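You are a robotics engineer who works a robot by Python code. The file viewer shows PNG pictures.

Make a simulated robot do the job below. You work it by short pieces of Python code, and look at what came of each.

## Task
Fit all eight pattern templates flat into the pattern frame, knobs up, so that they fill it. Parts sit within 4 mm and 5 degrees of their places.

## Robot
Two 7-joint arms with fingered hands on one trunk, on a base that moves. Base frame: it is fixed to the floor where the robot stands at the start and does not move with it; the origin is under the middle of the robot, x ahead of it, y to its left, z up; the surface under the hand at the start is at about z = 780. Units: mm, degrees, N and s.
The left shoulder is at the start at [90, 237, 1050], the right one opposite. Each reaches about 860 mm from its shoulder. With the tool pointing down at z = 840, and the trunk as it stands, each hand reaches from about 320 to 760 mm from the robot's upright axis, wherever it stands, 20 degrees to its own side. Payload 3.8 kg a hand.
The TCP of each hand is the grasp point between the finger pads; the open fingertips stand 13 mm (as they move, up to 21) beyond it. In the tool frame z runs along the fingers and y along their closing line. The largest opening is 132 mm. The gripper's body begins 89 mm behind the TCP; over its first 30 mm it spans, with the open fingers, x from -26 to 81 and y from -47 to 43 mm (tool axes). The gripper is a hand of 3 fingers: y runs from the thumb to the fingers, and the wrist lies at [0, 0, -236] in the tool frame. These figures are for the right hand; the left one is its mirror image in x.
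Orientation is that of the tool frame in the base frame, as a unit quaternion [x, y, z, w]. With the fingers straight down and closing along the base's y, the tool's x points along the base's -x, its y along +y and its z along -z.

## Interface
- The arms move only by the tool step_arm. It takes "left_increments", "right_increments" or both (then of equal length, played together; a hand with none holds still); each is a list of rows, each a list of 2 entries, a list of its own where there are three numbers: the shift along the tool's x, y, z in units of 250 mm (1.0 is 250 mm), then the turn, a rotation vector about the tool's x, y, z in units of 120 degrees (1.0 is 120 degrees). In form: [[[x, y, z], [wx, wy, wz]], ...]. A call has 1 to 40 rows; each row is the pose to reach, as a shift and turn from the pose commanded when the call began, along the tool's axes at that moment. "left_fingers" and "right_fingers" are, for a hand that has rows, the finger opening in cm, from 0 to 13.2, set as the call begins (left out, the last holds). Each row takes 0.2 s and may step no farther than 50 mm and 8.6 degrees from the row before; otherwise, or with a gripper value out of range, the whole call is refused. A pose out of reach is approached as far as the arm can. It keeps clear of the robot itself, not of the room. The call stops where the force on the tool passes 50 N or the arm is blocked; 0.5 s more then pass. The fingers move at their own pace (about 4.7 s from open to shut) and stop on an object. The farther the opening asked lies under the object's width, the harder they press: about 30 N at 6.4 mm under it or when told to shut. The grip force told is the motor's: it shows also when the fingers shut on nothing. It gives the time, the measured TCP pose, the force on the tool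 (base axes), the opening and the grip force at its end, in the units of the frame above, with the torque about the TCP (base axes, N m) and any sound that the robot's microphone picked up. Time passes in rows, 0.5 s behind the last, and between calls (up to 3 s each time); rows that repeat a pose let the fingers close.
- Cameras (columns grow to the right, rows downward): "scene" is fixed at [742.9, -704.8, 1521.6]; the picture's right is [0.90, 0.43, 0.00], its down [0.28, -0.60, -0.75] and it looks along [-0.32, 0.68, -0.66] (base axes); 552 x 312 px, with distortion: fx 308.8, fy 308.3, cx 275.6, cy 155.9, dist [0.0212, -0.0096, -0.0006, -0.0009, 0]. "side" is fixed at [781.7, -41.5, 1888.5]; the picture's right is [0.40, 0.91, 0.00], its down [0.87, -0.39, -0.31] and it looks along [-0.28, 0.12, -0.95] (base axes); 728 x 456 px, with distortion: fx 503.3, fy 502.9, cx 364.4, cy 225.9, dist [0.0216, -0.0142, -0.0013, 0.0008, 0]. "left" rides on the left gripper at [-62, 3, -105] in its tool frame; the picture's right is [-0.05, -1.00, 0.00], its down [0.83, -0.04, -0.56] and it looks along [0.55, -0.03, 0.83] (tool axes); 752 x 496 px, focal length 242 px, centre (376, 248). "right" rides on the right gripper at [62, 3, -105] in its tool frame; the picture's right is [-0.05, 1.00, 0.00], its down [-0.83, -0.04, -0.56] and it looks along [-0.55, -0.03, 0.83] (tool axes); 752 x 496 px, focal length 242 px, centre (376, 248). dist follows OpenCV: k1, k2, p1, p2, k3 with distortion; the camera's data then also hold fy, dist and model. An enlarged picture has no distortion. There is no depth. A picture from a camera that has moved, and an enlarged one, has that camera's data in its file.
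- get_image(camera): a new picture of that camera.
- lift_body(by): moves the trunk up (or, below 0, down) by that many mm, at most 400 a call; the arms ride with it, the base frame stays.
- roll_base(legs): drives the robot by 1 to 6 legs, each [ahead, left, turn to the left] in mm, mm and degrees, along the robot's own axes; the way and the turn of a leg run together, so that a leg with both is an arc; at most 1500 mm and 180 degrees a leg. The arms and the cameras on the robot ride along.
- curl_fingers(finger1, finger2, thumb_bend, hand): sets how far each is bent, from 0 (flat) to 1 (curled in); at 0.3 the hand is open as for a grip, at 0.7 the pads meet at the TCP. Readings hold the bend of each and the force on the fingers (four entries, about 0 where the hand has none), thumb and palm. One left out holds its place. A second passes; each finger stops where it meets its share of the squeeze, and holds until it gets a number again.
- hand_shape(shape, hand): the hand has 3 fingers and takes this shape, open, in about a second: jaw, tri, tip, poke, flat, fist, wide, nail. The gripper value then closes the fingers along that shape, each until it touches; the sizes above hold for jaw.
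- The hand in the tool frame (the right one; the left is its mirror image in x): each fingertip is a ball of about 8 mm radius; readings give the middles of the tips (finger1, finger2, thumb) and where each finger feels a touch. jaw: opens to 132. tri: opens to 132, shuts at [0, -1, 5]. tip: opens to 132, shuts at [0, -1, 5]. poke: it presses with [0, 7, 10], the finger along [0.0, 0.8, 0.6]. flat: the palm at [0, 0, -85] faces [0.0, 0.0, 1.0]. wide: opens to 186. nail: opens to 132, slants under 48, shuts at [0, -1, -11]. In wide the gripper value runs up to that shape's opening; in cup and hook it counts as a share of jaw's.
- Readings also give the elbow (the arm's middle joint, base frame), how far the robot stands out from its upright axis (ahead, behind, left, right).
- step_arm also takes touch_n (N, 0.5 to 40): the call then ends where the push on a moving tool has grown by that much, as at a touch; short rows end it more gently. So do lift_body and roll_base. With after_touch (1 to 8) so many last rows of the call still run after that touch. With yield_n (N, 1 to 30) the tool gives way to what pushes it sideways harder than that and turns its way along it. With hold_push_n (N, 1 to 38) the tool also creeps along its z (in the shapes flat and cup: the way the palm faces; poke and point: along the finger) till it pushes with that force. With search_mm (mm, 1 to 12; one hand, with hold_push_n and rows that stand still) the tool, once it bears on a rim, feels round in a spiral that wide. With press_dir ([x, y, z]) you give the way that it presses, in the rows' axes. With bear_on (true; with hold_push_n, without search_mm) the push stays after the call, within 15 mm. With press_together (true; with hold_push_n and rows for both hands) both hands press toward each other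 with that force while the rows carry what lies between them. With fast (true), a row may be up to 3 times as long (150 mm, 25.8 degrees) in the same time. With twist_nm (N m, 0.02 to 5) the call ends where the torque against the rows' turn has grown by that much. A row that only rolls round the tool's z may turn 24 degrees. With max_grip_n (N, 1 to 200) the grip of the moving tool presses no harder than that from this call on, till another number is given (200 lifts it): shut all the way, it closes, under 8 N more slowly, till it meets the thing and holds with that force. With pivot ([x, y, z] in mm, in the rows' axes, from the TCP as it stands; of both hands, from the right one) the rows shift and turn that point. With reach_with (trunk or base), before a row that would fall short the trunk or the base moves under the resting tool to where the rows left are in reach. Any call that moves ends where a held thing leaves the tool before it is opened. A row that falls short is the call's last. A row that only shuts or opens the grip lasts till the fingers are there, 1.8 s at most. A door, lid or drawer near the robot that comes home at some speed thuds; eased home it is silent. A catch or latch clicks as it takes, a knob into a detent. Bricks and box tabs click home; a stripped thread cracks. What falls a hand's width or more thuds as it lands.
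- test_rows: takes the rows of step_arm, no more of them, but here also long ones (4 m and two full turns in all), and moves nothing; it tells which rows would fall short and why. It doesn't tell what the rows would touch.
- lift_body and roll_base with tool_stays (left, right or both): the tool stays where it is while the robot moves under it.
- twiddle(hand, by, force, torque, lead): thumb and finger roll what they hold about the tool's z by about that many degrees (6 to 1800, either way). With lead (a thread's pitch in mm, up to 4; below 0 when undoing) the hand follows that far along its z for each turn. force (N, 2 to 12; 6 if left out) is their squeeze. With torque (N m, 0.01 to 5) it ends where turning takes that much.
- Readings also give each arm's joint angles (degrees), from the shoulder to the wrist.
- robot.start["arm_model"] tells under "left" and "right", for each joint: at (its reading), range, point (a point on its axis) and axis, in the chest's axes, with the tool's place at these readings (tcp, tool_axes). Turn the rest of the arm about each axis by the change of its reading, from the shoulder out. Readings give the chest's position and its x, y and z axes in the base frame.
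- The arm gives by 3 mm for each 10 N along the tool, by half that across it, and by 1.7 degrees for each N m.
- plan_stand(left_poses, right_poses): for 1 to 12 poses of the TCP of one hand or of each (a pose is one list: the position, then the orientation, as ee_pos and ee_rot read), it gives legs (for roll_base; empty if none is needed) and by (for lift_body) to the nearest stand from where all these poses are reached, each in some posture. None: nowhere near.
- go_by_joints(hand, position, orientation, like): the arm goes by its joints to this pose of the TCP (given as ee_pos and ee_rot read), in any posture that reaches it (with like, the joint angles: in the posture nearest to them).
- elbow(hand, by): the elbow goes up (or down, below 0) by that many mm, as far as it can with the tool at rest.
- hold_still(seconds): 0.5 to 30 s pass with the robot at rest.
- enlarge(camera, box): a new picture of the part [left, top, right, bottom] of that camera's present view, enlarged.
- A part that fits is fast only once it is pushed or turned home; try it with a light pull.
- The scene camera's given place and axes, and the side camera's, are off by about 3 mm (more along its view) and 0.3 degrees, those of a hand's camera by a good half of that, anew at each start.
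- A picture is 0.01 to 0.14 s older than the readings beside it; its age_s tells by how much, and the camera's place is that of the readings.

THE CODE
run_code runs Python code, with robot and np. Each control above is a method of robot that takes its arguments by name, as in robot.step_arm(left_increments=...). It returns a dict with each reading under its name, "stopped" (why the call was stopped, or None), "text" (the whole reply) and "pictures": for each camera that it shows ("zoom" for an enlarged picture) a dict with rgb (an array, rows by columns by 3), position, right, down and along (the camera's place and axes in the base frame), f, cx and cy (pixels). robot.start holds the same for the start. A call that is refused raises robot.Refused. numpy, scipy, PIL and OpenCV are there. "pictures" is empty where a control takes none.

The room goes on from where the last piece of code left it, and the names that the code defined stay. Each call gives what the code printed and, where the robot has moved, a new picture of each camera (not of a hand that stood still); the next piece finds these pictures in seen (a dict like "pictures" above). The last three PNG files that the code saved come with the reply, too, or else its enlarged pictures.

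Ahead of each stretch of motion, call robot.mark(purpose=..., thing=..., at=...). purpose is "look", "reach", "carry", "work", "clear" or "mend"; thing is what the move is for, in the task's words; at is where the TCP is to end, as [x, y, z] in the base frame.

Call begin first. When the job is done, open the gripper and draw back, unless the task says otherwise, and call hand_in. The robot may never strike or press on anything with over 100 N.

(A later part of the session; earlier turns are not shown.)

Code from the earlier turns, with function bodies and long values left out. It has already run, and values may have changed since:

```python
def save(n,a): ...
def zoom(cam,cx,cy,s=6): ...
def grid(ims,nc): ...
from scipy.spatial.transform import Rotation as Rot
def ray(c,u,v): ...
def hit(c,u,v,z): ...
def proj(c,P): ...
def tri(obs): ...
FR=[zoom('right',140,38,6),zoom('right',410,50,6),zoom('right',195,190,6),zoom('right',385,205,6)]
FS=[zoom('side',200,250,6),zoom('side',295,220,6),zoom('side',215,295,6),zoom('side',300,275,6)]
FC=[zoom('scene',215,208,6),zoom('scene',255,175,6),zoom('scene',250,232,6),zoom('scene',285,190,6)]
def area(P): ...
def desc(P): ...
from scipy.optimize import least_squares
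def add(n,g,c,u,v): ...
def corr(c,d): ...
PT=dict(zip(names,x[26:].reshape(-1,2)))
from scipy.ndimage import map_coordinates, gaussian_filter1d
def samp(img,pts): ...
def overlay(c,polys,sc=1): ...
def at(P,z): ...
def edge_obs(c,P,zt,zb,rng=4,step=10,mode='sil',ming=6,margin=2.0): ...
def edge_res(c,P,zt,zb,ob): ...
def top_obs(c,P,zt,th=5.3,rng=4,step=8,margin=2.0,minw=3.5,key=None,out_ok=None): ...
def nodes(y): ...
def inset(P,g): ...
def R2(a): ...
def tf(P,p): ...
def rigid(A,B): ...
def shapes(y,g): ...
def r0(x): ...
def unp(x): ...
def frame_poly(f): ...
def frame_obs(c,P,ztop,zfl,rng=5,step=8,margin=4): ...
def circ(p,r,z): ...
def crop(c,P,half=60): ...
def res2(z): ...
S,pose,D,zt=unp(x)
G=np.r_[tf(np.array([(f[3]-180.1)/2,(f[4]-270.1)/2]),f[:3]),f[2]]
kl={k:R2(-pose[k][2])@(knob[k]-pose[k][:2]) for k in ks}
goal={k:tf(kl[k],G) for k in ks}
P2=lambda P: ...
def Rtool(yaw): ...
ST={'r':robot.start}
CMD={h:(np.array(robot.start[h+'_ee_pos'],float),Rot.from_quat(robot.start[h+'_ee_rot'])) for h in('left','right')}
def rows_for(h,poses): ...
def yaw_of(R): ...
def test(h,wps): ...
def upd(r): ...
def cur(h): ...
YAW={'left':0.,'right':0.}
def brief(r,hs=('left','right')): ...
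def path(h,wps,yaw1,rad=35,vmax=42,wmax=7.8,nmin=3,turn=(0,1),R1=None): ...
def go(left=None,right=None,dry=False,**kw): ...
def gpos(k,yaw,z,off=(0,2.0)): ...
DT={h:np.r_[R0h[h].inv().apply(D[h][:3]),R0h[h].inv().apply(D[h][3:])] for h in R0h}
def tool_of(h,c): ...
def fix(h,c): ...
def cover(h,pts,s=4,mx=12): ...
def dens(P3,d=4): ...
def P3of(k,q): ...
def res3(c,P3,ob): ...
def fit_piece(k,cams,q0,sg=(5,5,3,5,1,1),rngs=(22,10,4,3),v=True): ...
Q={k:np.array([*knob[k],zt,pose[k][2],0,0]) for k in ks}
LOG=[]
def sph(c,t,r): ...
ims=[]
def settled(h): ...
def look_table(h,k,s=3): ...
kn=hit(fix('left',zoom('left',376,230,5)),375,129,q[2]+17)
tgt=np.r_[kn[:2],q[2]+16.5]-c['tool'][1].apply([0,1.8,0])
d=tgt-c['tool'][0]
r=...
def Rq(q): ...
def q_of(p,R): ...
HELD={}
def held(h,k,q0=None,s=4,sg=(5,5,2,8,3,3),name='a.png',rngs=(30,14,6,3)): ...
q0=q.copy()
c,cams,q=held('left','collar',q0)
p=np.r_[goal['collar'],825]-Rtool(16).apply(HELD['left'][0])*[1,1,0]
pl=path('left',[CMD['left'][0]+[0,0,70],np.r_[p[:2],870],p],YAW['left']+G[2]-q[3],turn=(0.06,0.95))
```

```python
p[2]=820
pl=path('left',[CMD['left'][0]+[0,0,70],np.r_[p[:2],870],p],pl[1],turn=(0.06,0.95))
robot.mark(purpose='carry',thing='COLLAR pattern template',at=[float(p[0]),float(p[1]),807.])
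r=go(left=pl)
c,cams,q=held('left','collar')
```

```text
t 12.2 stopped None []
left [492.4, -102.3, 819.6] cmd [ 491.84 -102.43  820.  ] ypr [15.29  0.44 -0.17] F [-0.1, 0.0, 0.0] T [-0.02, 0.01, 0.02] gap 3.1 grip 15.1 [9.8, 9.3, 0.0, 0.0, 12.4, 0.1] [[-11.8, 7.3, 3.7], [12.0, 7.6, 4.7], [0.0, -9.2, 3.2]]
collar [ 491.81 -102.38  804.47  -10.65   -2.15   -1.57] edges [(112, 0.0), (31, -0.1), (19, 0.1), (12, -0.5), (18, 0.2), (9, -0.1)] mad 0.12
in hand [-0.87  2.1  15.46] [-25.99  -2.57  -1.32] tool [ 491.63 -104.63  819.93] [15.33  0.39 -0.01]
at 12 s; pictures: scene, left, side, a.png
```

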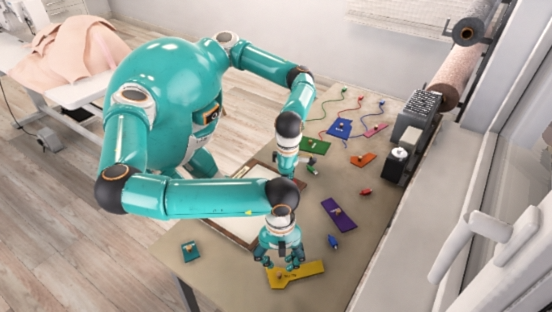

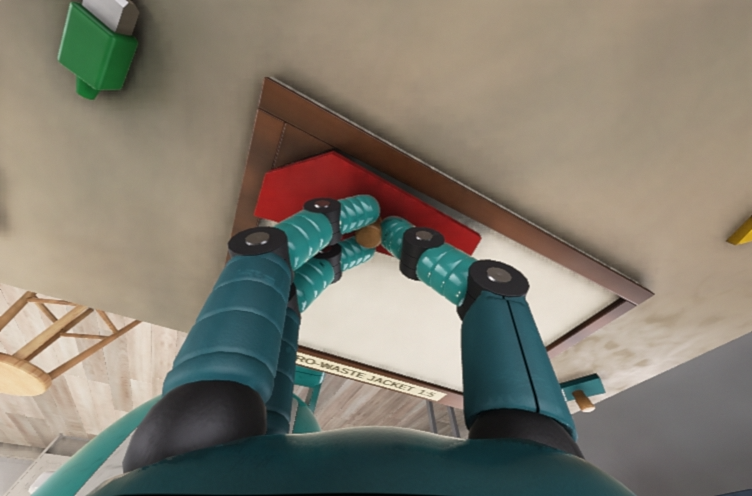

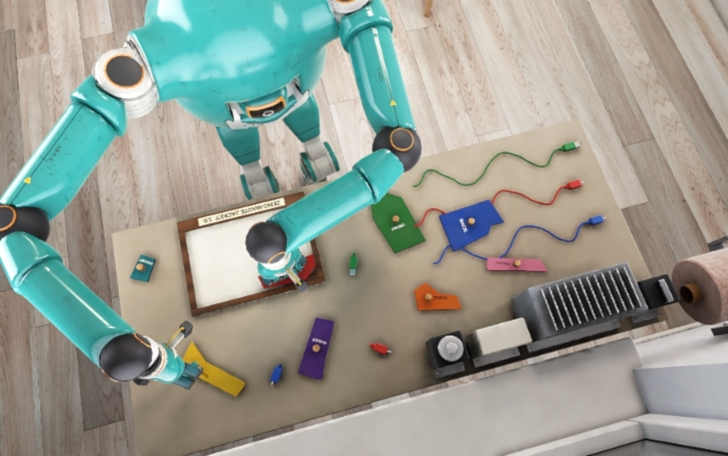

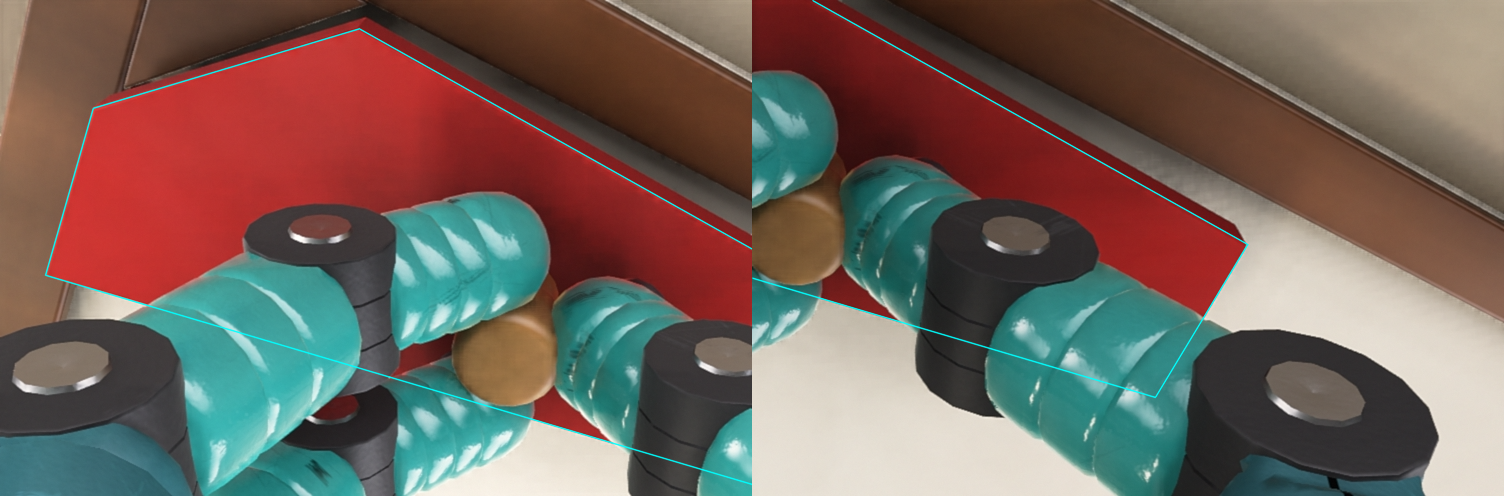

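```python
def frame_obs(c,P,ztop,zfl,rng=5,step=10,margin=4):
    out=[]; H,W=c['rgb'].shape[:2]; n=len(P); ss=np.arange(-rng-6,rng+6.01,0.25)
    for i in range(n):
        a,b=P[i],P[(i+1)%n]; L=np.linalg.norm(b-a); t=(b-a)/L; nn=np.array([t[1],-t[0]])
        bot=nn@(c['position'][:2]-a)<0; z=zfl if bot else ztop
        X=at(a+np.arange(margin,L-margin,0.25)[:,None]*t,z); X=X[(X-c['position'])@c['along']>10]
        if len(X)<2: continue
        q=proj(c,X); ok=(q[:,0]>rng+8)&(q[:,0]<W-rng-8)&(q[:,1]>rng+8)&(q[:,1]<H-rng-8); X=X[ok]; q=q[ok]
        if len(X)<2: continue
        l=np.linalg.norm(q-q[0],axis=1); ti=(q[-1]-q[0])/l[-1]; ni=np.array([ti[1],-ti[0]])
        if ni@(proj(c,X[0]+[*nn,0])-q[0])<0: ni=-ni
        _,idx=np.unique((l/step).astype(int),return_index=True); q=q[idx]
        pr=samp(c['rgb'],q[:,None,None,:]+ss[None,:,None,None]*ni+np.arange(-3,4)[None,None,:,None]*ti).mean(2)
        g=-gaussian_filter1d(pr[...,1:].mean(-1),2.0,axis=1,order=1,mode='nearest')*4
        for j in range(len(q)):
            k=24+np.argmax(g[j,24:-24])
            if k in(24,len(ss)-25) or g[j,k]<8: continue
            inn=pr[j,k-16:k-8].mean(0); ou=pr[j,k+10:k+22].mean(0)
            if inn.min()<60 or inn.min()<0.66*inn.max() or inn[0]<inn[2]-8 or not(1.12*ou[1]<ou[0]<2.6*ou[1] and ou[1]>=0.9*ou[2] and ou[0]<190): continue
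            d=0.5*(g[j,k-1]-g[j,k+1])/(g[j,k-1]-2*g[j,k]+g[j,k+1])
            out.append((i,bot,*(q[j]+ni*(ss[k]+d*0.25))))
    return np.array(out).reshape(-1,4)
def fres(c,P,ztop,zfl,ob):
    if not len(ob): return np.zeros(0)
    return np.where(ob[:,1]>0,res3(c,at(P,zfl),ob),res3(c,at(P,ztop),ob))
def fpolys(m):
    cl,cc,w,wn=m[:4]
    I=np.array([(-cl,-cl),(180+cl,-cl),(180+cl,244+cc),(154+cc,270+cl),(-cl,270+cl)])
    Oo=np.array([(-wn,-w),(-wn,270+w),(180+w,270+w),(180+w,-w)])
    return tf(I,G),tf(Oo,G)
print([R2(-G[2])@(PT[('F',i)]-G[:2]) for i in range(3)])
FM=np.array([0.9,0.5,14.7,28,788.44,784.18])
def fit_cam(cams,d0=np.zeros(6),sg=(3,3,3,.5,.5,.5),rngs=(35,14,5,3),v=True):
    d=np.array(d0,float); Ps=fpolys(FM)
    for rg in rngs:
        ob=[[frame_obs(corr(c,d),P,FM[4],FM[5],rng=rg) for P in Ps] for c in cams]
        def rs(d): 
            out=[]
            for c,o in zip(cams,ob):
                cc=corr(c,d); out+=[fres(cc,P,FM[4],FM[5],oo) for P,oo in zip(Ps,o)]
            return np.concatenate(out)
        d=least_squares(lambda d:np.concatenate([rs(d)]+[(d-d0)/np.array(sg)*.25]*16),d,loss='soft_l1' if rg>5 else 'cauchy',f_scale=1).x
    if v:
        r=rs(d); e=np.concatenate([oo[:,0]+5*j for o in ob for j,oo in enumerate(o)])
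        print('cam',d,[(int((e==i).sum()),round(float(np.median(r[e==i])),1) if (e==i).any() else None) for i in range(9)],'mad %.2f'%np.median(np.abs(r)))
    return d,ob
fpts=np.concatenate([dens(at(P,788)) for P in fpolys(FM)])
_,fcL=cover('left',fpts,4); _,fcS=cover('side',fpts,6); _,fcC=cover('scene',fpts,6); _,fcR=cover('right',fpts,4)
sets=[fcL,[fix('right',z) for z in FR],[fix('side',z) for z in FS]+fcS,[fix('scene',z) for z in FC]+fcC]
ds=[np.zeros(6)]*4
for it in range(2):
    out=[fit_cam(cs_,d0=d,rngs=(30,14,8) if it==0 else (5,3)) for cs_,d in zip(sets,ds)]
    def rs(x):
        m=np.r_[x[:5],784.18]; Ps=fpolys(m); o_=[]
        for j,(cs_,(d,ob)) in enumerate(zip(sets,out)):
            dd=x[5+6*j:11+6*j]
            for c,o in zip(cs_,ob):
                cc=corr(c,dd); o_+=[fres(cc,P,m[4],m[5],oo) for P,oo in zip(Ps,o)]
            o_+=[dd/np.array([2,2,2,.4,.4,.4] if j<2 else [.3,.3,.3,.03,.03,.03])*.25]*16
        return np.concatenate(o_)
    s=least_squares(rs,np.concatenate([FM[:5]]+[o[0] for o in out]),loss='soft_l1',f_scale=0.5); FM[:5]=s.x[:5]; ds=list(s.x[5:].reshape(4,6)); print(FM,ds)
dL=ds[0]
q=fit_piece('collar',[corr(z,dL) for z in cams],np.r_[q[:3]+dL[:3],q[3:]],sg=(5,5,2,8,3,3)); print(goal['collar'],G)
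save('a.png',grid([overlay(corr(z,dL),[(at(P,FM[4]),(0,255,255)) for P in fpolys(FM)]+[(at(P,FM[5]),(255,0,255)) for P in fpolys(FM)]) for z in fcL[:6]],2))
```

```text
[array([195.06, -13.35]), array([195.25, 284.73]), array([-26.98, 284.32])]
cam [ 0.4   2.48 -0.66  0.21 -0.26 -0.08] [(70, 0.2), (97, -0.2), (0, None), (2, 1.6), (137, -0.4), (75, -0.7), (74, -0.1), (188, 0.1), (37, 0.0)] mad 0.30
cam [ 0.51  2.16  0.34 -0.03 -0.01  0.13] [(68, 1.0), (65, 1.0), (13, 1.4), (38, 2.3), (81, -0.1), (17, -3.0), (78, 0.5), (88, 1.6), (85, 0.3)] mad 0.87
cam [-4.96  4.95  3.42 -0.23 -0.29  0.06] [(116, 0.9), (152, 0.2), (8, 0.9), (59, 0.6), (118, -0.7), (111, -0.7), (93, 0.5), (200, 0.1), (128, 0.8)] mad 0.59
cam [ 0.11 -0.33  0.79  0.   -0.03  0.03] [(117, 0.3), (68, 0.2), (16, 0.6), (75, 0.4), (94, -0.4), (91, -0.4), (103, 0.3), (86, 0.3), (125, 0.3)] mad 0.35
[  0.85   0.66  14.28  28.44 788.49 784.18] [array([ 0.1 ,  2.59, -1.31,  0.14, -0.17, -0.05]), array([ 0.21,  0.97,  0.3 ,  0.13, -0.04,  0.15]), array([-0.14,  0.2 ,  0.22, -0.01, -0.  ,  0.02]), array([ 0.13,  0.49, -0.11, -0.01,  0.01,  0.03])]
cam [ 0.1   2.59 -1.31  0.14 -0.17 -0.06] [(70, -0.2), (100, -1.8), (0, None), (3, -0.2), (139, -0.0), (77, 0.0), (73, -0.4), (191, -0.1), (38, -0.3)] mad 0.12
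cam [ 0.18  1.    0.28  0.13 -0.05  0.15] [(69, 0.1), (67, 0.3), (13, 0.0), (40, 1.8), (82, -0.0), (18, 0.2), (79, 0.1), (88, 1.1), (86, -0.1)] mad 0.17
cam [-1.5   2.52  0.57 -0.11 -0.07  0.05] [(117, 0.4), (155, -0.3), (8, -0.2), (61, 0.1), (119, -0.1), (113, -0.1), (97, 0.2), (204, -0.2), (130, 0.4)] mad 0.25
cam [ 0.94  1.21  0.44 -0.06  0.04  0.07] [(122, -0.0), (71, -0.1), (10, -0.2), (76, 0.2), (98, 0.0), (94, 0.0), (107, 0.1), (90, -0.1), (132, 0.0)] mad 0.11
[  0.85   0.62  14.28  28.44 788.49 784.18] [array([ 0.1 ,  2.59, -1.33,  0.14, -0.16, -0.05]), array([ 0.19,  1.01,  0.27,  0.12, -0.04,  0.15]), array([-0.16,  0.21,  0.23, -0.01, -0.01,  0.02]), array([ 0.13,  0.49, -0.08, -0.01,  0.01,  0.03])]
collar [492.24 -99.45 802.93 -10.71  -2.01  -1.72] edges [(112, 0.0), (31, -0.1), (19, 0.1), (12, -0.5), (18, 0.2), (9, -0.1)] mad 0.12
[ 491.89 -100.1 ] [ 302.7  -283.5    -8.96]
at 12 s; pictures: a.png
```

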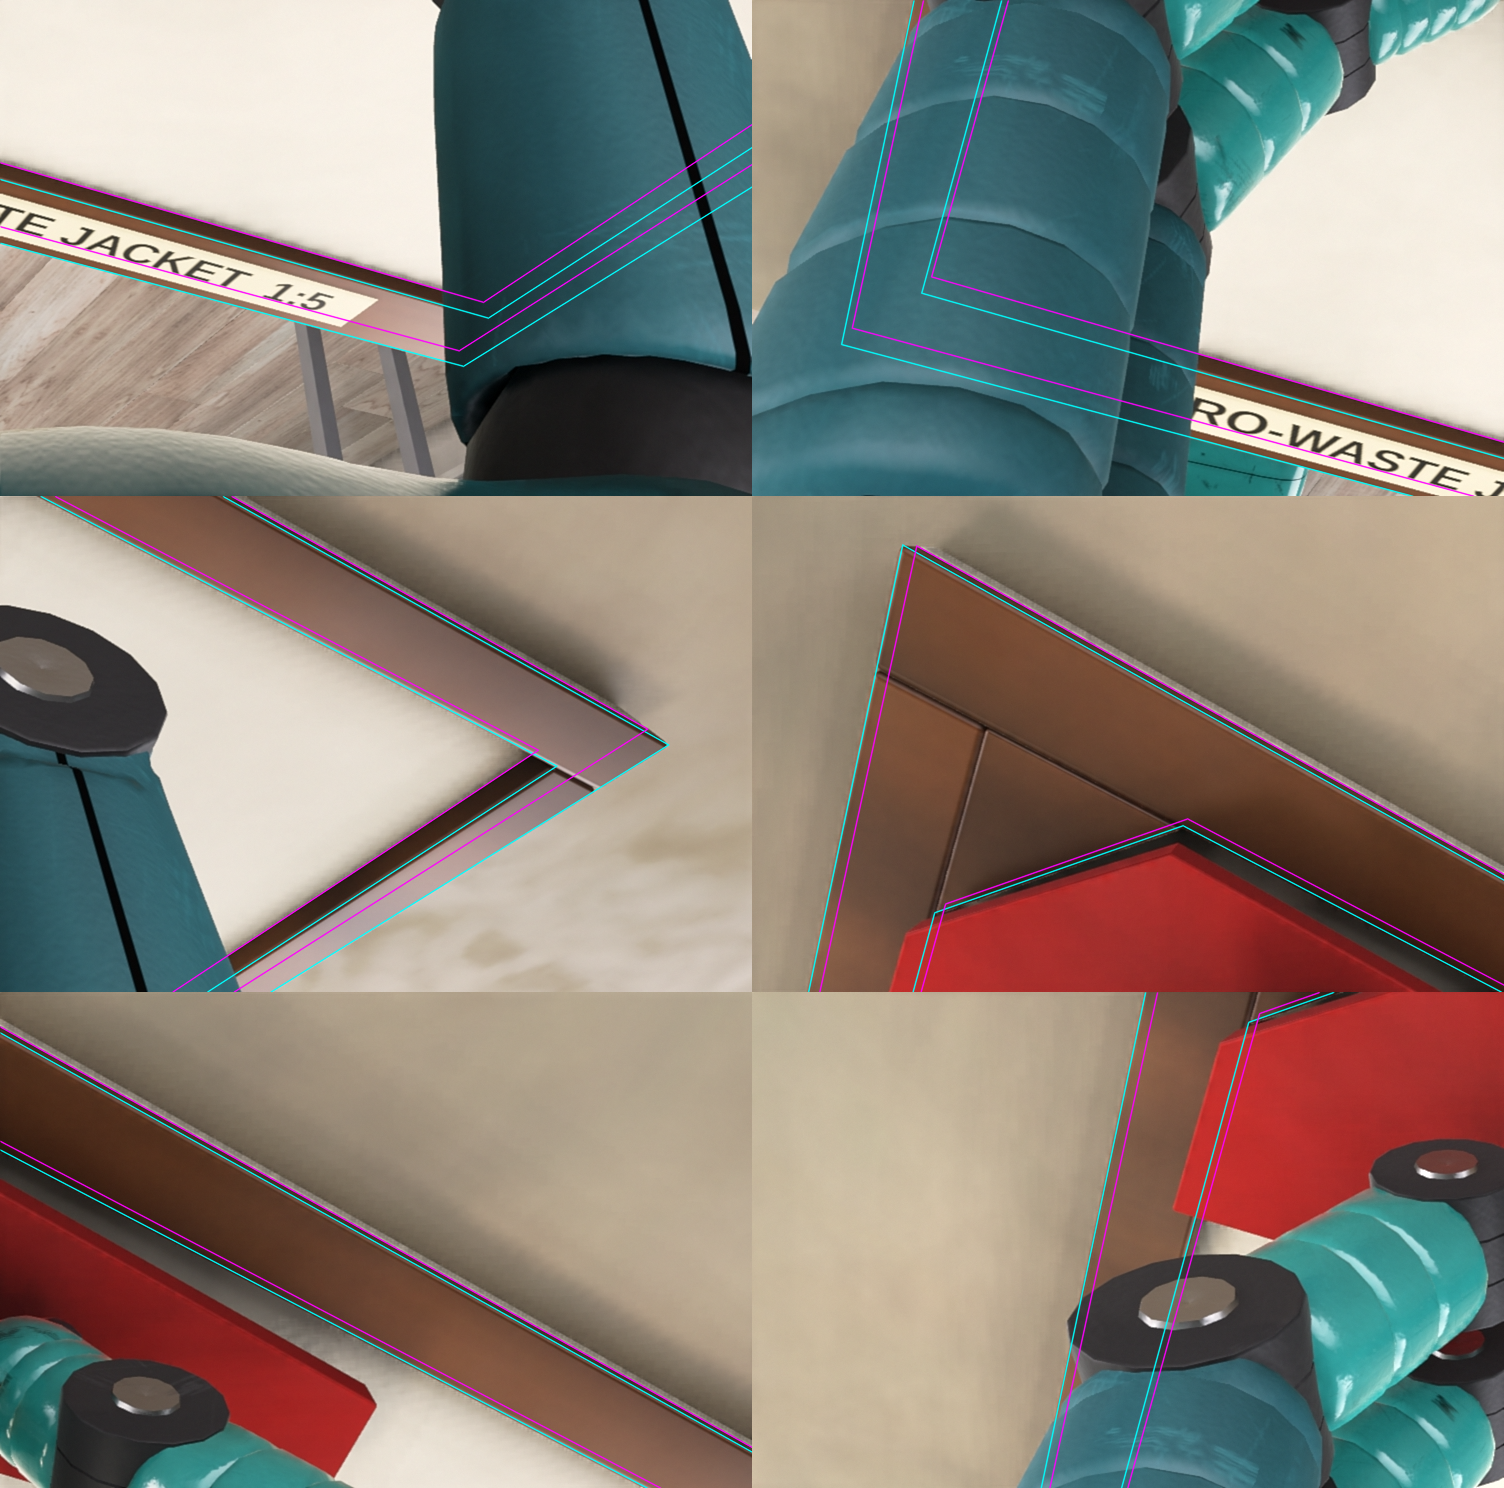

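```python
D['side']=D['side']+ds[2]; D['scene']=D['scene']+ds[3]
def fixed_views(k,q): return cover('side',dens(P3of(k,q)),6)[1]+cover('scene',dens(P3of(k,q)),6)[1]
fx=fixed_views('collar',q); hc=[corr(z,dL) for z in cams]
qf=fit_piece('collar',fx,q,sg=(5,5,2,8,3,3),rngs=(5,3))
qa=fit_piece('collar',fx+hc,q,sg=(5,5,2,8,3,3),rngs=(5,3))
save('a.png',grid([overlay(z,[(P3of('collar',qa),(0,255,255)),(Rq(qa).apply(circ([0,0],7.2,17))+qa[:3],(255,255,255))]) for z in fx+hc],2))
```

```text
collar [492.49 -99.46 803.09 -10.51  -2.52  -1.28] edges [(0, None), (3, 0.2), (1, -0.4), (6, 0.0), (1, 0.0), (9, 0.0)] mad 0.03
collar [492.24 -99.46 802.95 -10.72  -1.99  -1.76] edges [(112, 0.0), (35, -0.1), (20, 0.1), (18, -0.3), (19, 0.2), (18, 0.1)] mad 0.13
at 12 s; pictures: a.png
```

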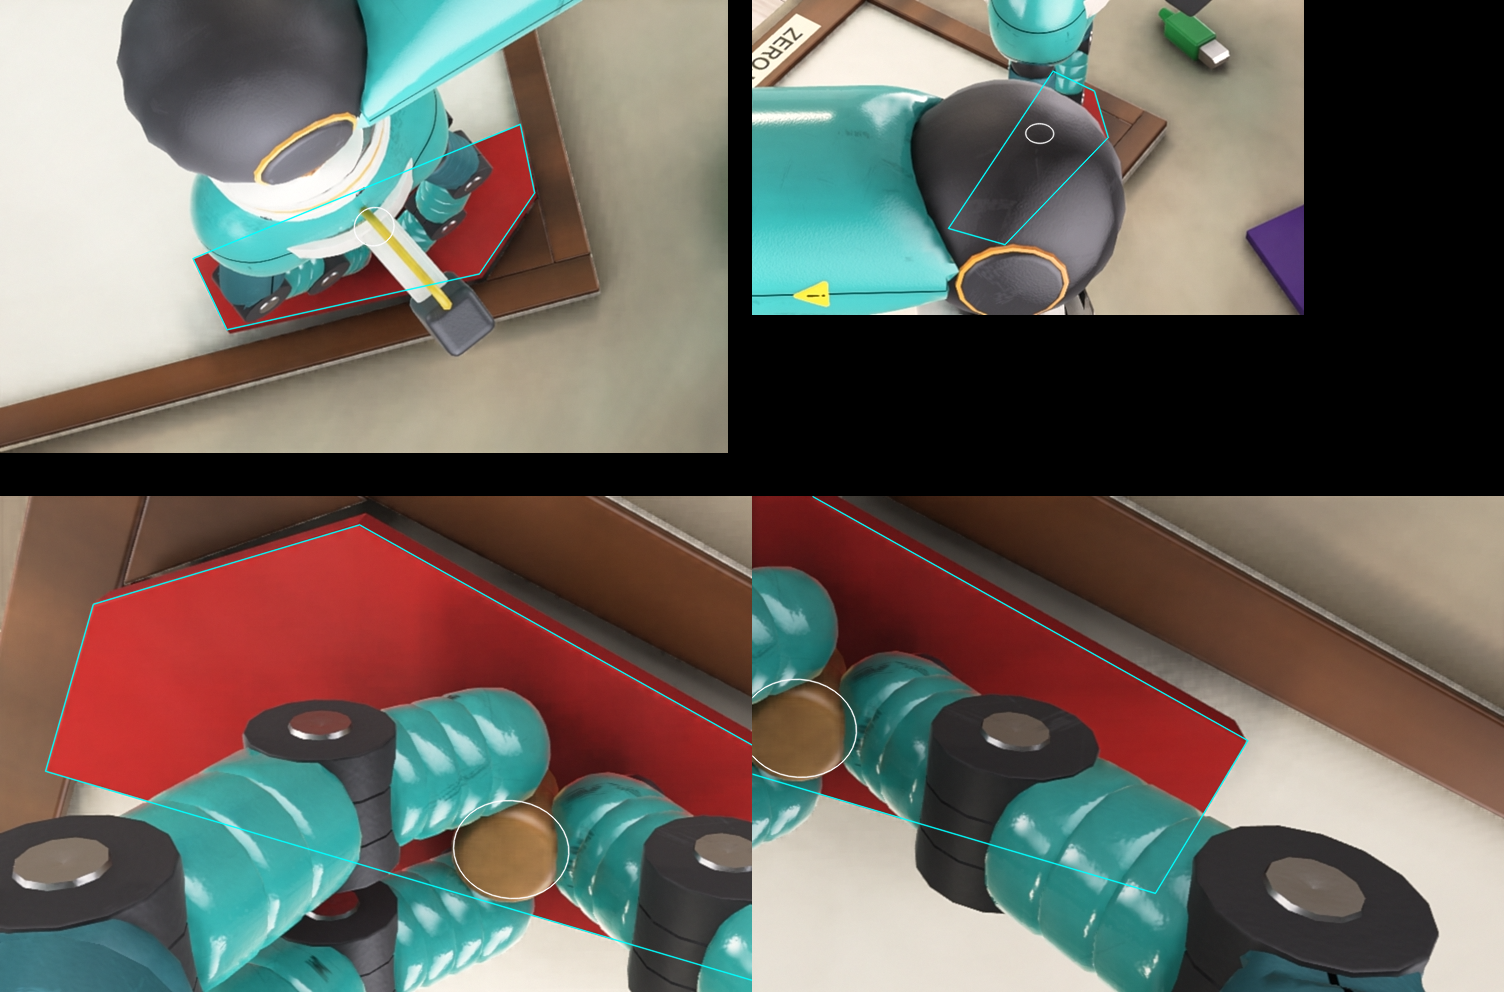

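```python
ZIN=789.2
def pose_for(h,k,q,z,bias=(0,0),dyaw=0,tiltgain=1.0,tool=None):
    """commanded pose that brings the held piece from q to its place"""
    qq=q.copy(); qq[4:]*=tiltgain
    dR=Rot.from_euler('z',G[2]+dyaw,degrees=True)*Rq(qq).inv(); p0,R0=CMD[h]
    off=R0.apply(HELD[h][0]); tg=np.r_[tf(kl[k]+bias,G),z]
    return p0+off+(tg-q[:3])-dR.apply(off), dR*R0
def seq(h,poses):
    y=YAW[h]; return poses, y+(yaw_of(poses[-1][1])-y+180)%360-180
def lower(h,k,q,zs,**kw): return seq(h,[pose_for(h,k,q,z,**kw) for z in zs])
DL={'left':dL,'right':np.zeros(6)}
def measure(h,k,fixed=True,rngs=(30,14,6,3)):
    c,cams,q=held(h,k,name=None,rngs=rngs)
    _,fc=cover(h,fpts,4); d,_=fit_cam(fc,d0=DL[h]); DL[h]=d
    hc=[corr(z,d) for z in cams]; cp=c['position']; Rd=Rot.from_rotvec(np.radians(d[3:]))
    q=q_of(cp+d[:3]+Rd.apply(q[:3]-cp),Rd*Rq(q))
    fx=fixed_views(k,q) if fixed else []
    q=fit_piece(k,hc+fx,q,sg=(5,5,2,8,3,3),rngs=(5,3))
    print('>> off (u,v)',R2(-G[2])@(q[:2]-goal[k]),'dz %.2f dyaw %.2f'%(q[2]-ZIN,(q[3]-G[2]+180)%360-180),'tilt',q[4:],'corner dz',P3of(k,q)[:,2]-ZIN)
    save('a.png',grid([overlay(z,[(P3of(k,q),(0,255,255))]+[(at(fpolys(FM)[0],FM[4]),(255,255,0))]) for z in (hc[:4]+fx)[:6]],2))
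    return q
qa[5]+=0.5
r=go(left=lower('left','collar',qa,[800,797,794.5,792.5,791,790,789.2,788.4],bias=(0.2,0.2)),touch_n=3)
q=measure('left','collar')
```

```text
t 14.0 stopped None []
left [492.1, -103.2, 807.3] cmd [ 492.14 -103.44  805.37] ypr [17.35  1.56  1.85] F [0.9, 0.3, 1.6] T [0.04, 0.01, 0.0] gap 3.1 grip 14.8 [10.1, 9.5, 0.0, 0.1, 12.8, 0.1] [[-11.8, 7.3, 3.7], [12.0, 7.6, 4.7], [0.0, -9.2, 3.2]]
collar [ 493.05 -101.49  791.22   -8.54    0.23   -0.4 ] edges [(110, 0.0), (31, -0.2), (19, 0.1), (13, -0.4), (18, 0.1), (9, -0.1)] mad 0.10
in hand [-0.83  2.37 15.29] [-25.82  -2.07  -1.08] tool [ 493.29 -104.51  806.42] [17.27  1.24  1.89]
cam [-1.25  2.06 -1.48 -0.02  0.01 -0.01] [(71, -0.1), (83, -1.9), (0, None), (9, -0.2), (76, -0.1), (45, -0.0), (116, -0.3), (196, -0.0), (23, -0.6)] mad 0.14
collar [491.78 -99.47 789.77  -8.57   0.24  -0.42] edges [(110, 0.0), (31, -0.1), (19, 0.1), (20, -0.3), (18, 0.2), (16, 0.1)] mad 0.12
>> off (u,v) [-0.21  0.61] dz 0.57 dyaw 0.39 tilt [ 0.24 -0.42] corner dz [0.39 0.89 0.85 0.67 0.41 0.15]
at 14 s; pictures: scene, left, side, a.png
```

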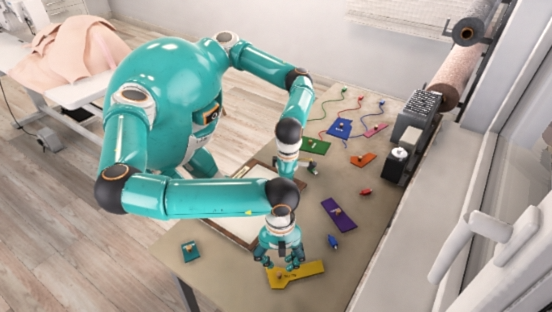

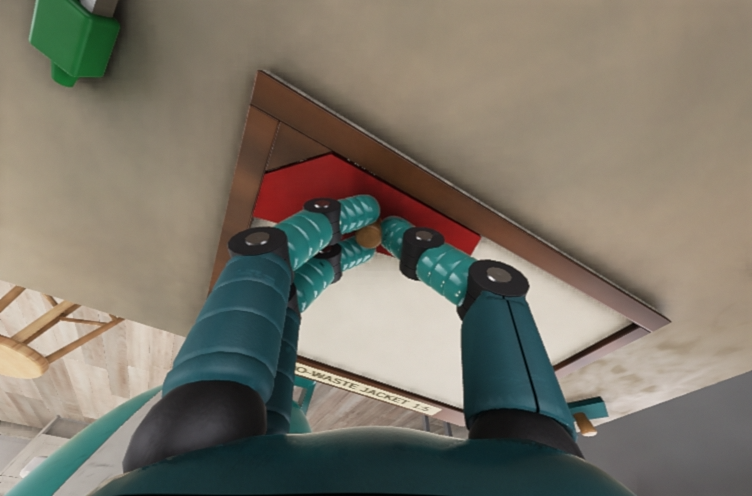

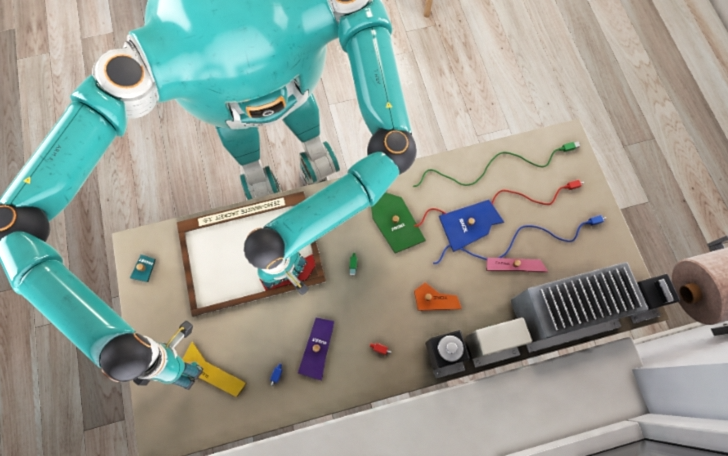

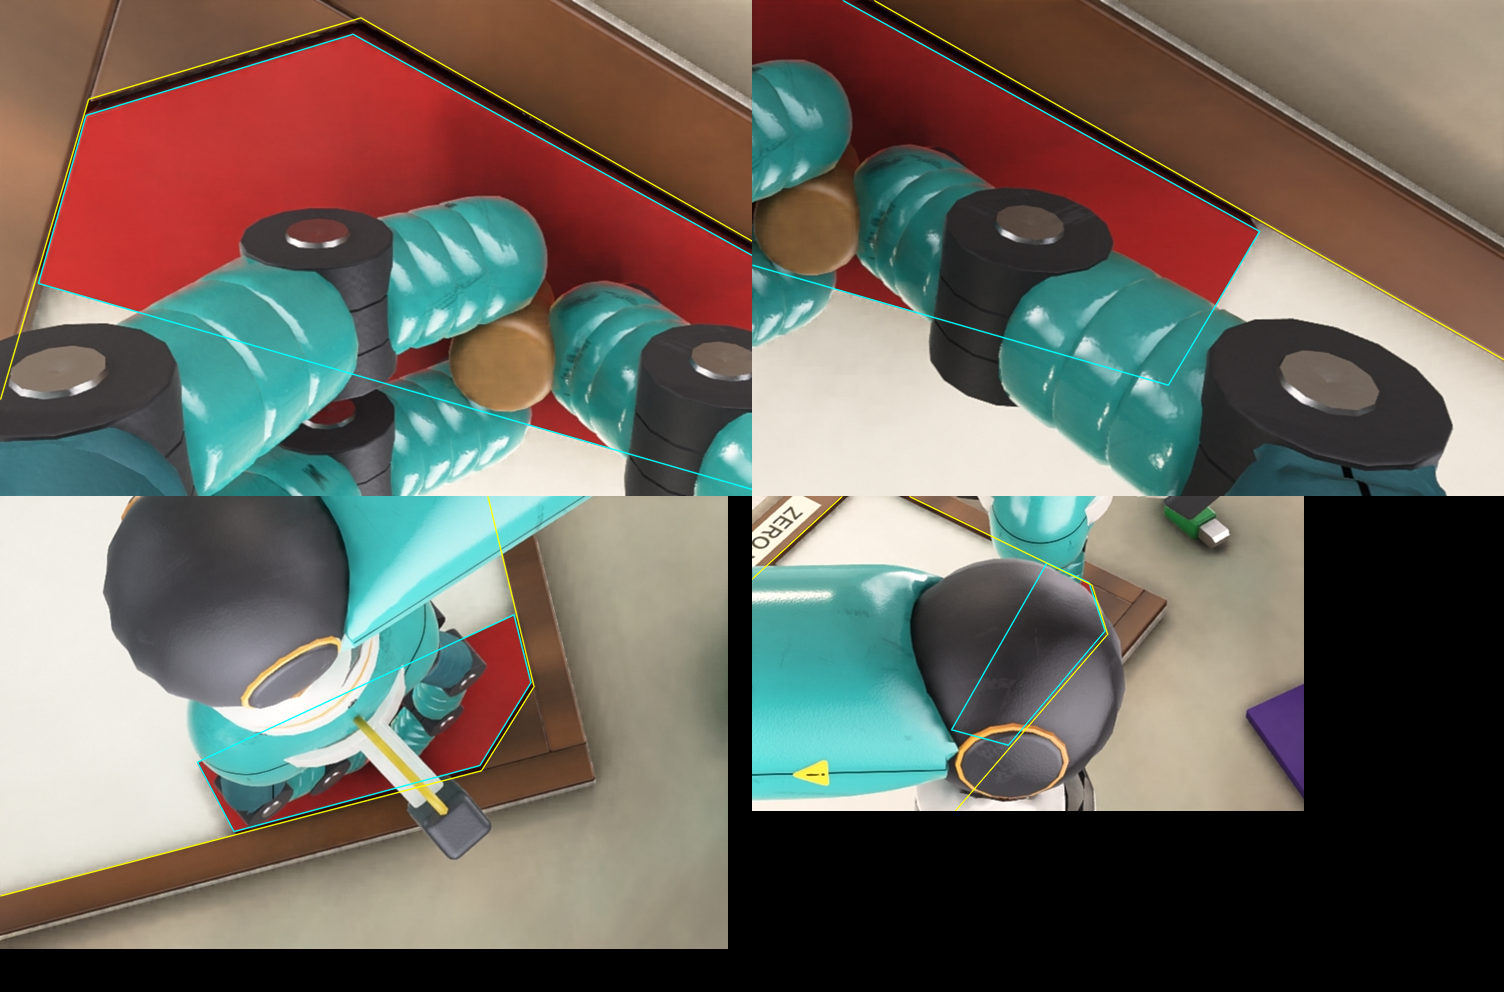

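```python
r=go(left=lower('left','collar',q,[q[2]],bias=(0.65,0.4),tiltgain=0))
def release(h,k,op=2.6,n=3):
    robot.mark(purpose='clear',thing=k.upper()+' pattern template',at=list(map(float,CMD[h][0]+[0,0,40])))
    return go(**{h:([CMD[h]]*n,YAW[h]),h+'_fingers':op})
r=release('left','collar',n=1)
def check_in(ks_,h=None,name=None):
    out={}
    for k in ks_:
        q0=QIN.get(k,np.r_[goal[k],ZIN,G[2],0,0]); cams=fixed_views(k,q0)
        if h: cams+=[corr(z,DL[h]) for z in cover(h,dens(P3of(k,q0)),4)[1]]
        q0=q0.copy(); q0[2]=ZIN; q0[4:]=0
        q=fit_piece(k,cams,q0,sg=(3,3,.1,3,.05,.05),rngs=(8,4,3),v=False); QIN[k]=q
        print(k,'off',R2(-G[2])@(q[:2]-goal[k]),'dz %.2f dyaw %.2f'%(q[2]-ZIN,(q[3]-G[2]+180)%360-180),q[4:])
QIN={}
_,fc=cover('left',fpts,4); DL['left'],_=fit_cam(fc,d0=DL['left'])
check_in(['collar'],'left'); save('a.png',zoom('left',376,220,3)['rgb'])
```

```text
t 14.5 stopped None []
left [492.3, -103.1, 807.2] cmd [ 492.93 -103.78  805.37] ypr [16.66  1.51  1.63] F [-0.1, -0.8, 3.2] T [0.03, 0.02, 0.01] gap 3.1 grip 15.0 [9.5, 10.3, 0.0, 0.0, 12.8, 0.1] [[-11.8, 7.3, 3.7], [12.0, 7.6, 4.7], [0.0, -9.2, 3.2]]
t 15.8 stopped None []
left [494.0, -103.0, 807.1] cmd [ 492.93 -103.78  805.37] ypr [16.66  1.4   1.65] F [-0.8, 1.8, 4.0] T [-0.11, -0.04, 0.03] gap 27.9 grip 0.0 [0.0, 0.1, 0.0, 0.0, 4.6, 0.0] [[-12.4, 20.6, 5.1], [11.9, 21.0, 4.9], [-0.1, -21.8, 4.9]]
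cam [ 0.12  2.33 -0.85  0.22 -0.06 -0.09] [(56, -0.1), (147, 1.7), (0, None), (0, None), (100, -0.0), (48, -0.1), (87, -0.1), (292, 0.0), (18, -0.6)] mad 0.07
collar off [0.47 0.14] dz 0.35 dyaw 0.28 [ 0.03 -0.  ]
at 16 s; pictures: scene, left, side, a.png
```

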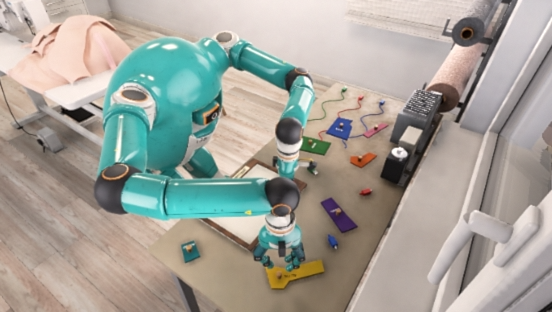

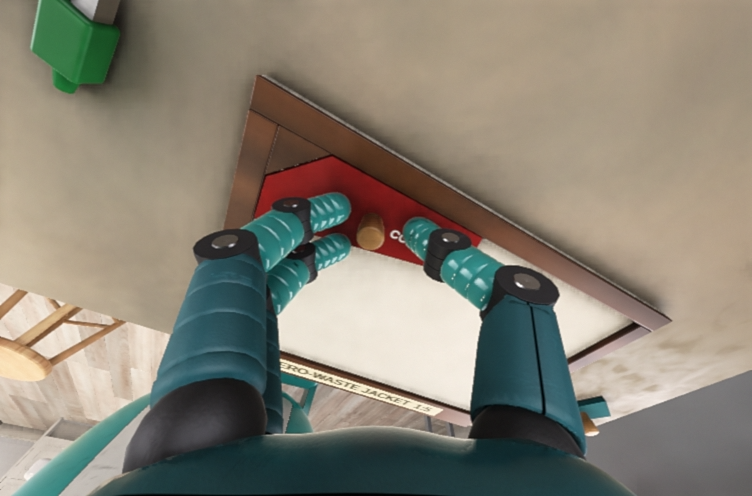

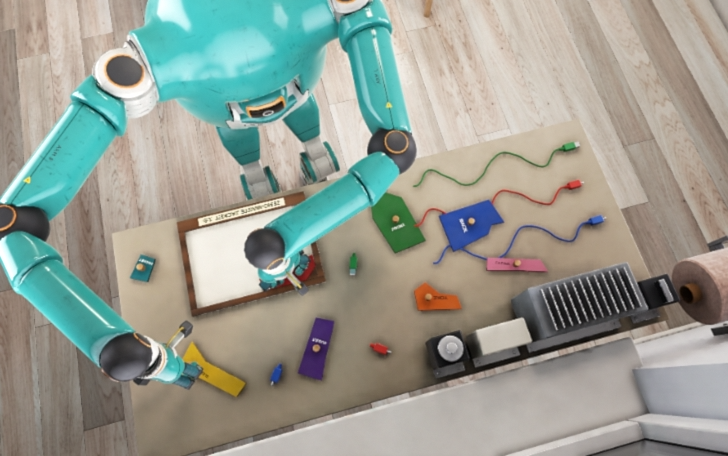

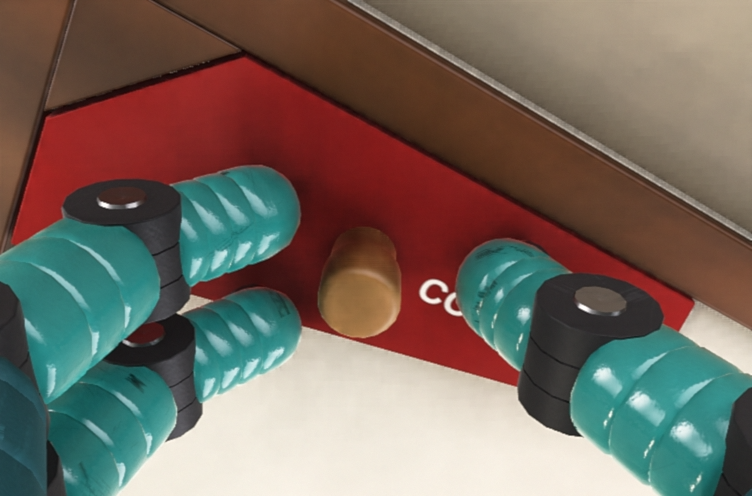

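```python
ZIN=789.55
def to_hover(h,k,yaw,z=832,zt_=862,**kw):
    p=gpos(k,yaw,z); return path(h,[np.r_[CMD[h][0][:2],zt_],np.r_[p[:2],zt_],p],yaw,rad=30,turn=(0.08,0.95),**kw)
pl=to_hover('left','back',50)
robot.mark(purpose='reach',thing='BACK pattern template',at=[*map(float,pl[0][-1][0][:2]),802.])
r=go(left=pl)
def fit_knob(h,k,q):
    c=fix(h,robot.get_image(camera=h)['pictures'][h]); z=fix(h,zoom(h,*proj(c,q[:3]+[0,0,12]),6)); kn=q[:2].copy(); rr=7.1
    dirc=kn-z['position'][:2]; a0=np.arctan2(dirc[1],dirc[0]); A=a0+np.radians(np.linspace(-88,88,45)); U=np.c_[np.cos(A),np.sin(A)]
    for rg in(2.5,1.0):
        ss=np.arange(-rg,rg,0.04); X=kn+U[:,None,:]*(rr+ss)[None,:,None]; X3=np.concatenate([X,np.full(X.shape[:2]+(1,),q[2]+16.5)],-1)
        g=np.linalg.norm(gaussian_filter1d(samp(z['rgb'],proj(z,X3)),2.5,axis=1,order=1,mode='nearest'),axis=-1); E=X[np.arange(len(A)),g.argmax(1)]
        s=least_squares(lambda x:np.linalg.norm(E-x[:2],axis=1)-x[2],np.r_[kn,rr],loss='cauchy',f_scale=0.1); kn,rr=s.x[:2],s.x[2]
    print('knob',kn,'r %.2f'%rr,'vs model',kn-q[:2],'mad %.2f'%np.median(np.abs(s.fun)))
    return kn,overlay(z,[(circ(kn,rr,q[2]+16.5),(0,255,255))])
def aim(h,k):
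    c,cams,q=look_table(h,k); kn,im=fit_knob(h,k,q)
    d=np.r_[kn,q[2]+17.3]-c['tool'][1].apply([0,2.0,0])-c['tool'][0]; p=CMD[h][0]+d; print('delta',d,'to',p)
    save('a.png',grid([im]+[overlay(z,[(P3of(k,q),(0,255,255))]) for z in cams[:1]],2)); return p,q
p,q=aim('left','back'); check_in(['collar'])
```

```text
t 19.1 stopped None []
left [548.2, 324.5, 831.8] cmd [549.01 321.74 832.  ] ypr [49.9   0.35  0.21] F [0.3, -0.2, -1.7] T [-0.01, -0.01, -0.03] gap 26.6 grip 0.0 [0.0, 0.0, 0.1, 0.0, 0.1, 0.0] [[-12.4, 20.6, 5.1], [11.9, 21.0, 4.9], [-0.1, -21.8, 4.9]]
back [549.45 318.7  784.26  84.79  -0.05  -0.06] edges [(41, 0.0), (0, None), (0, None), (51, 0.0), (47, -0.0), (23, 0.0)] mad 0.10
knob [548.87 319.03] r 6.99 vs model [-0.58  0.33] mad 0.05
delta [ -0.33  -4.37 -29.1 ] to [548.68 317.37 802.9 ]
collar off [ 0.69 -0.05] dz -0.00 dyaw 0.25 [-0.  0.]
at 19 s; pictures: scene, left, side, a.png
```

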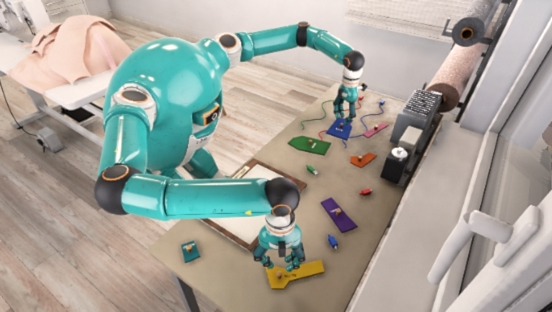

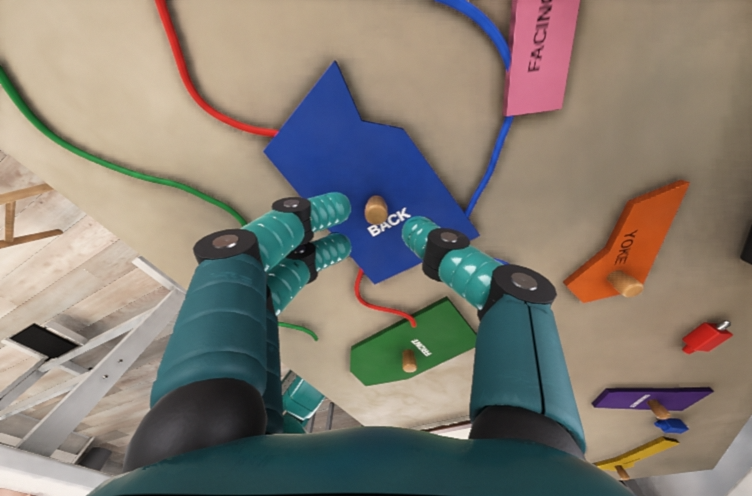

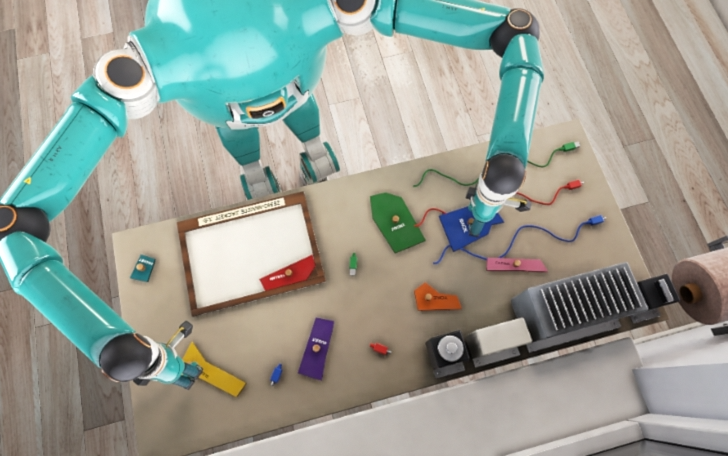

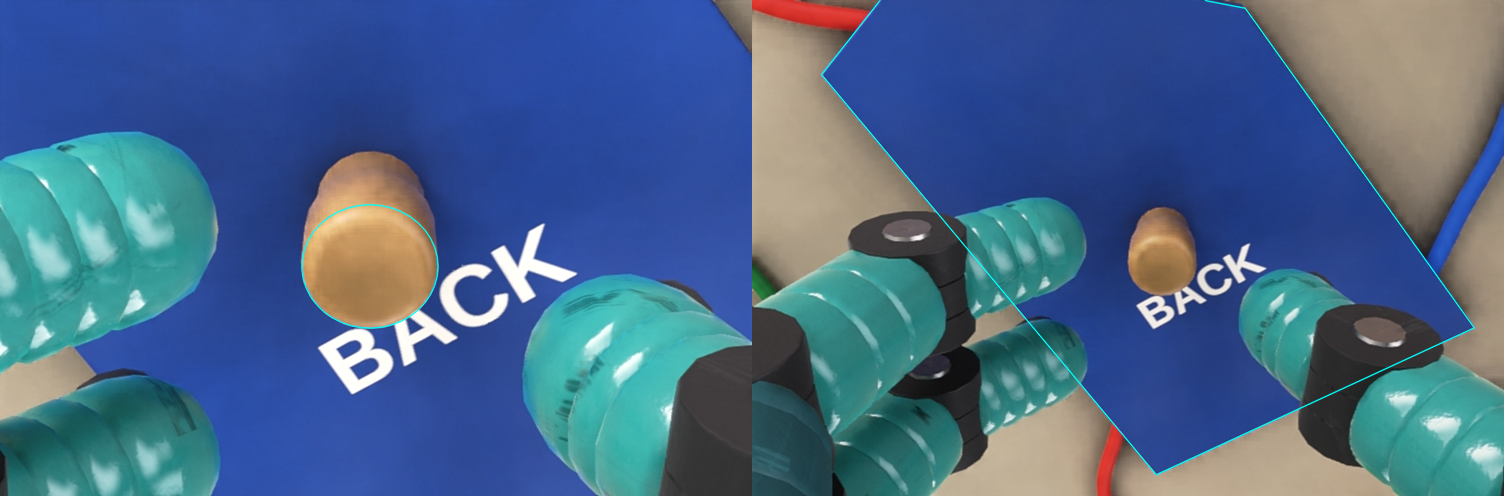

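```python
def grasp(h,k,p,q,f=15):
    r=go(**{h:path(h,[p+[0,0,17],p],YAW[h],vmax=12)},touch_n=6)
    if r is None or r['stopped']: raise RuntimeError('descent stopped')
    r=go(**{h:([CMD[h]],YAW[h]),h+'_fingers':0},max_grip_n=f); print(r.get(h+'_touch'))
    pt,Rt=settled(h); q0=q.copy(); q0[:3]=pt+Rt.apply([0,2,17])
    c,cams,q=held(h,k,q0)
    ff=r[h+'_finger forces']
    if min(ff[0],ff[1],ff[4])<3: raise RuntimeError('grip uneven')
    return q
def carry_path(h,k,q,turn,zh=822,zt_=872,via=[],**kw):
    dy=turn+((G[2]-q[3])-turn+180)%360-180; y1=YAW[h]+dy
    p=np.r_[goal[k],zh]-Rtool(y1).apply(HELD[h][0])*[1,1,0]
    return path(h,[np.r_[CMD[h][0][:2],zt_]]+via+[np.r_[p[:2],zt_],p],y1,turn=(0.06,0.92),rad=25,**kw)
def carry(h,k,q,turn,**kw):
    pl=carry_path(h,k,q,turn,**kw)
    robot.mark(purpose='carry',thing=k.upper()+' pattern template',at=[*map(float,pl[0][-1][0][:2]),808.])
    return go(**{h:pl})
p[2]-=0.3
q=grasp('left','back',p,q)
r=carry('left','back',q,-94)
if r: q=measure('left','back')
```

```text
t 20.9 stopped None []
left [546.5, 317.5, 802.0] cmd [548.68 317.37 802.6 ] ypr [49.9   0.35  0.21] F [-1.0, 0.0, -0.6] T [0.02, 0.03, -0.02] gap 26.6 grip 0.0 [0.0, 0.0, 0.0, 0.0, 0.0, 0.1] [[-12.4, 20.6, 5.1], [11.9, 21.0, 4.9], [-0.1, -21.8, 4.9]]
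t 22.8 stopped None []
left [546.5, 317.5, 802.1] cmd [548.68 317.37 802.6 ] ypr [49.9   0.35  0.21] F [1.1, 0.6, 0.4] T [0.04, -0.01, 0.02] gap 2.8 grip 11.2 [7.2, 1.2, 0.0, 0.0, 8.0, 0.1] [[-11.9, 12.7, 6.6], [11.7, 1.5, 2.8], [-0.4, -8.8, 3.4]]
[[-7.7, 9.1, 6.1], [5.2, 3.4, 2.0], [-1.5, -2.4, 4.1]]
back [548.06 320.67 786.41  83.36  -0.32  -0.17] edges [(105, 0.2), (46, -0.2), (39, -0.5), (72, -0.0), (57, -0.1), (33, -0.1)] mad 0.18
in hand [-1.78  2.84 16.41] [33.54 -0.65  0.13] tool [549.16 317.43 802.81] [49.81  0.24  0.2 ]
Traceback (most recent call last):
  File "code24", line 20, in <module>
    q=grasp('left','back',p,q)
  File "code24", line 9, in grasp
    if min(ff[0],ff[1],ff[4])<3: raise RuntimeError('grip uneven')
                                 ^^^^^^^^^^^^^^^^^^^^^^^^^^^^^^^^^
RuntimeError: grip uneven
at 23 s; pictures: scene, left, side, a.png
```

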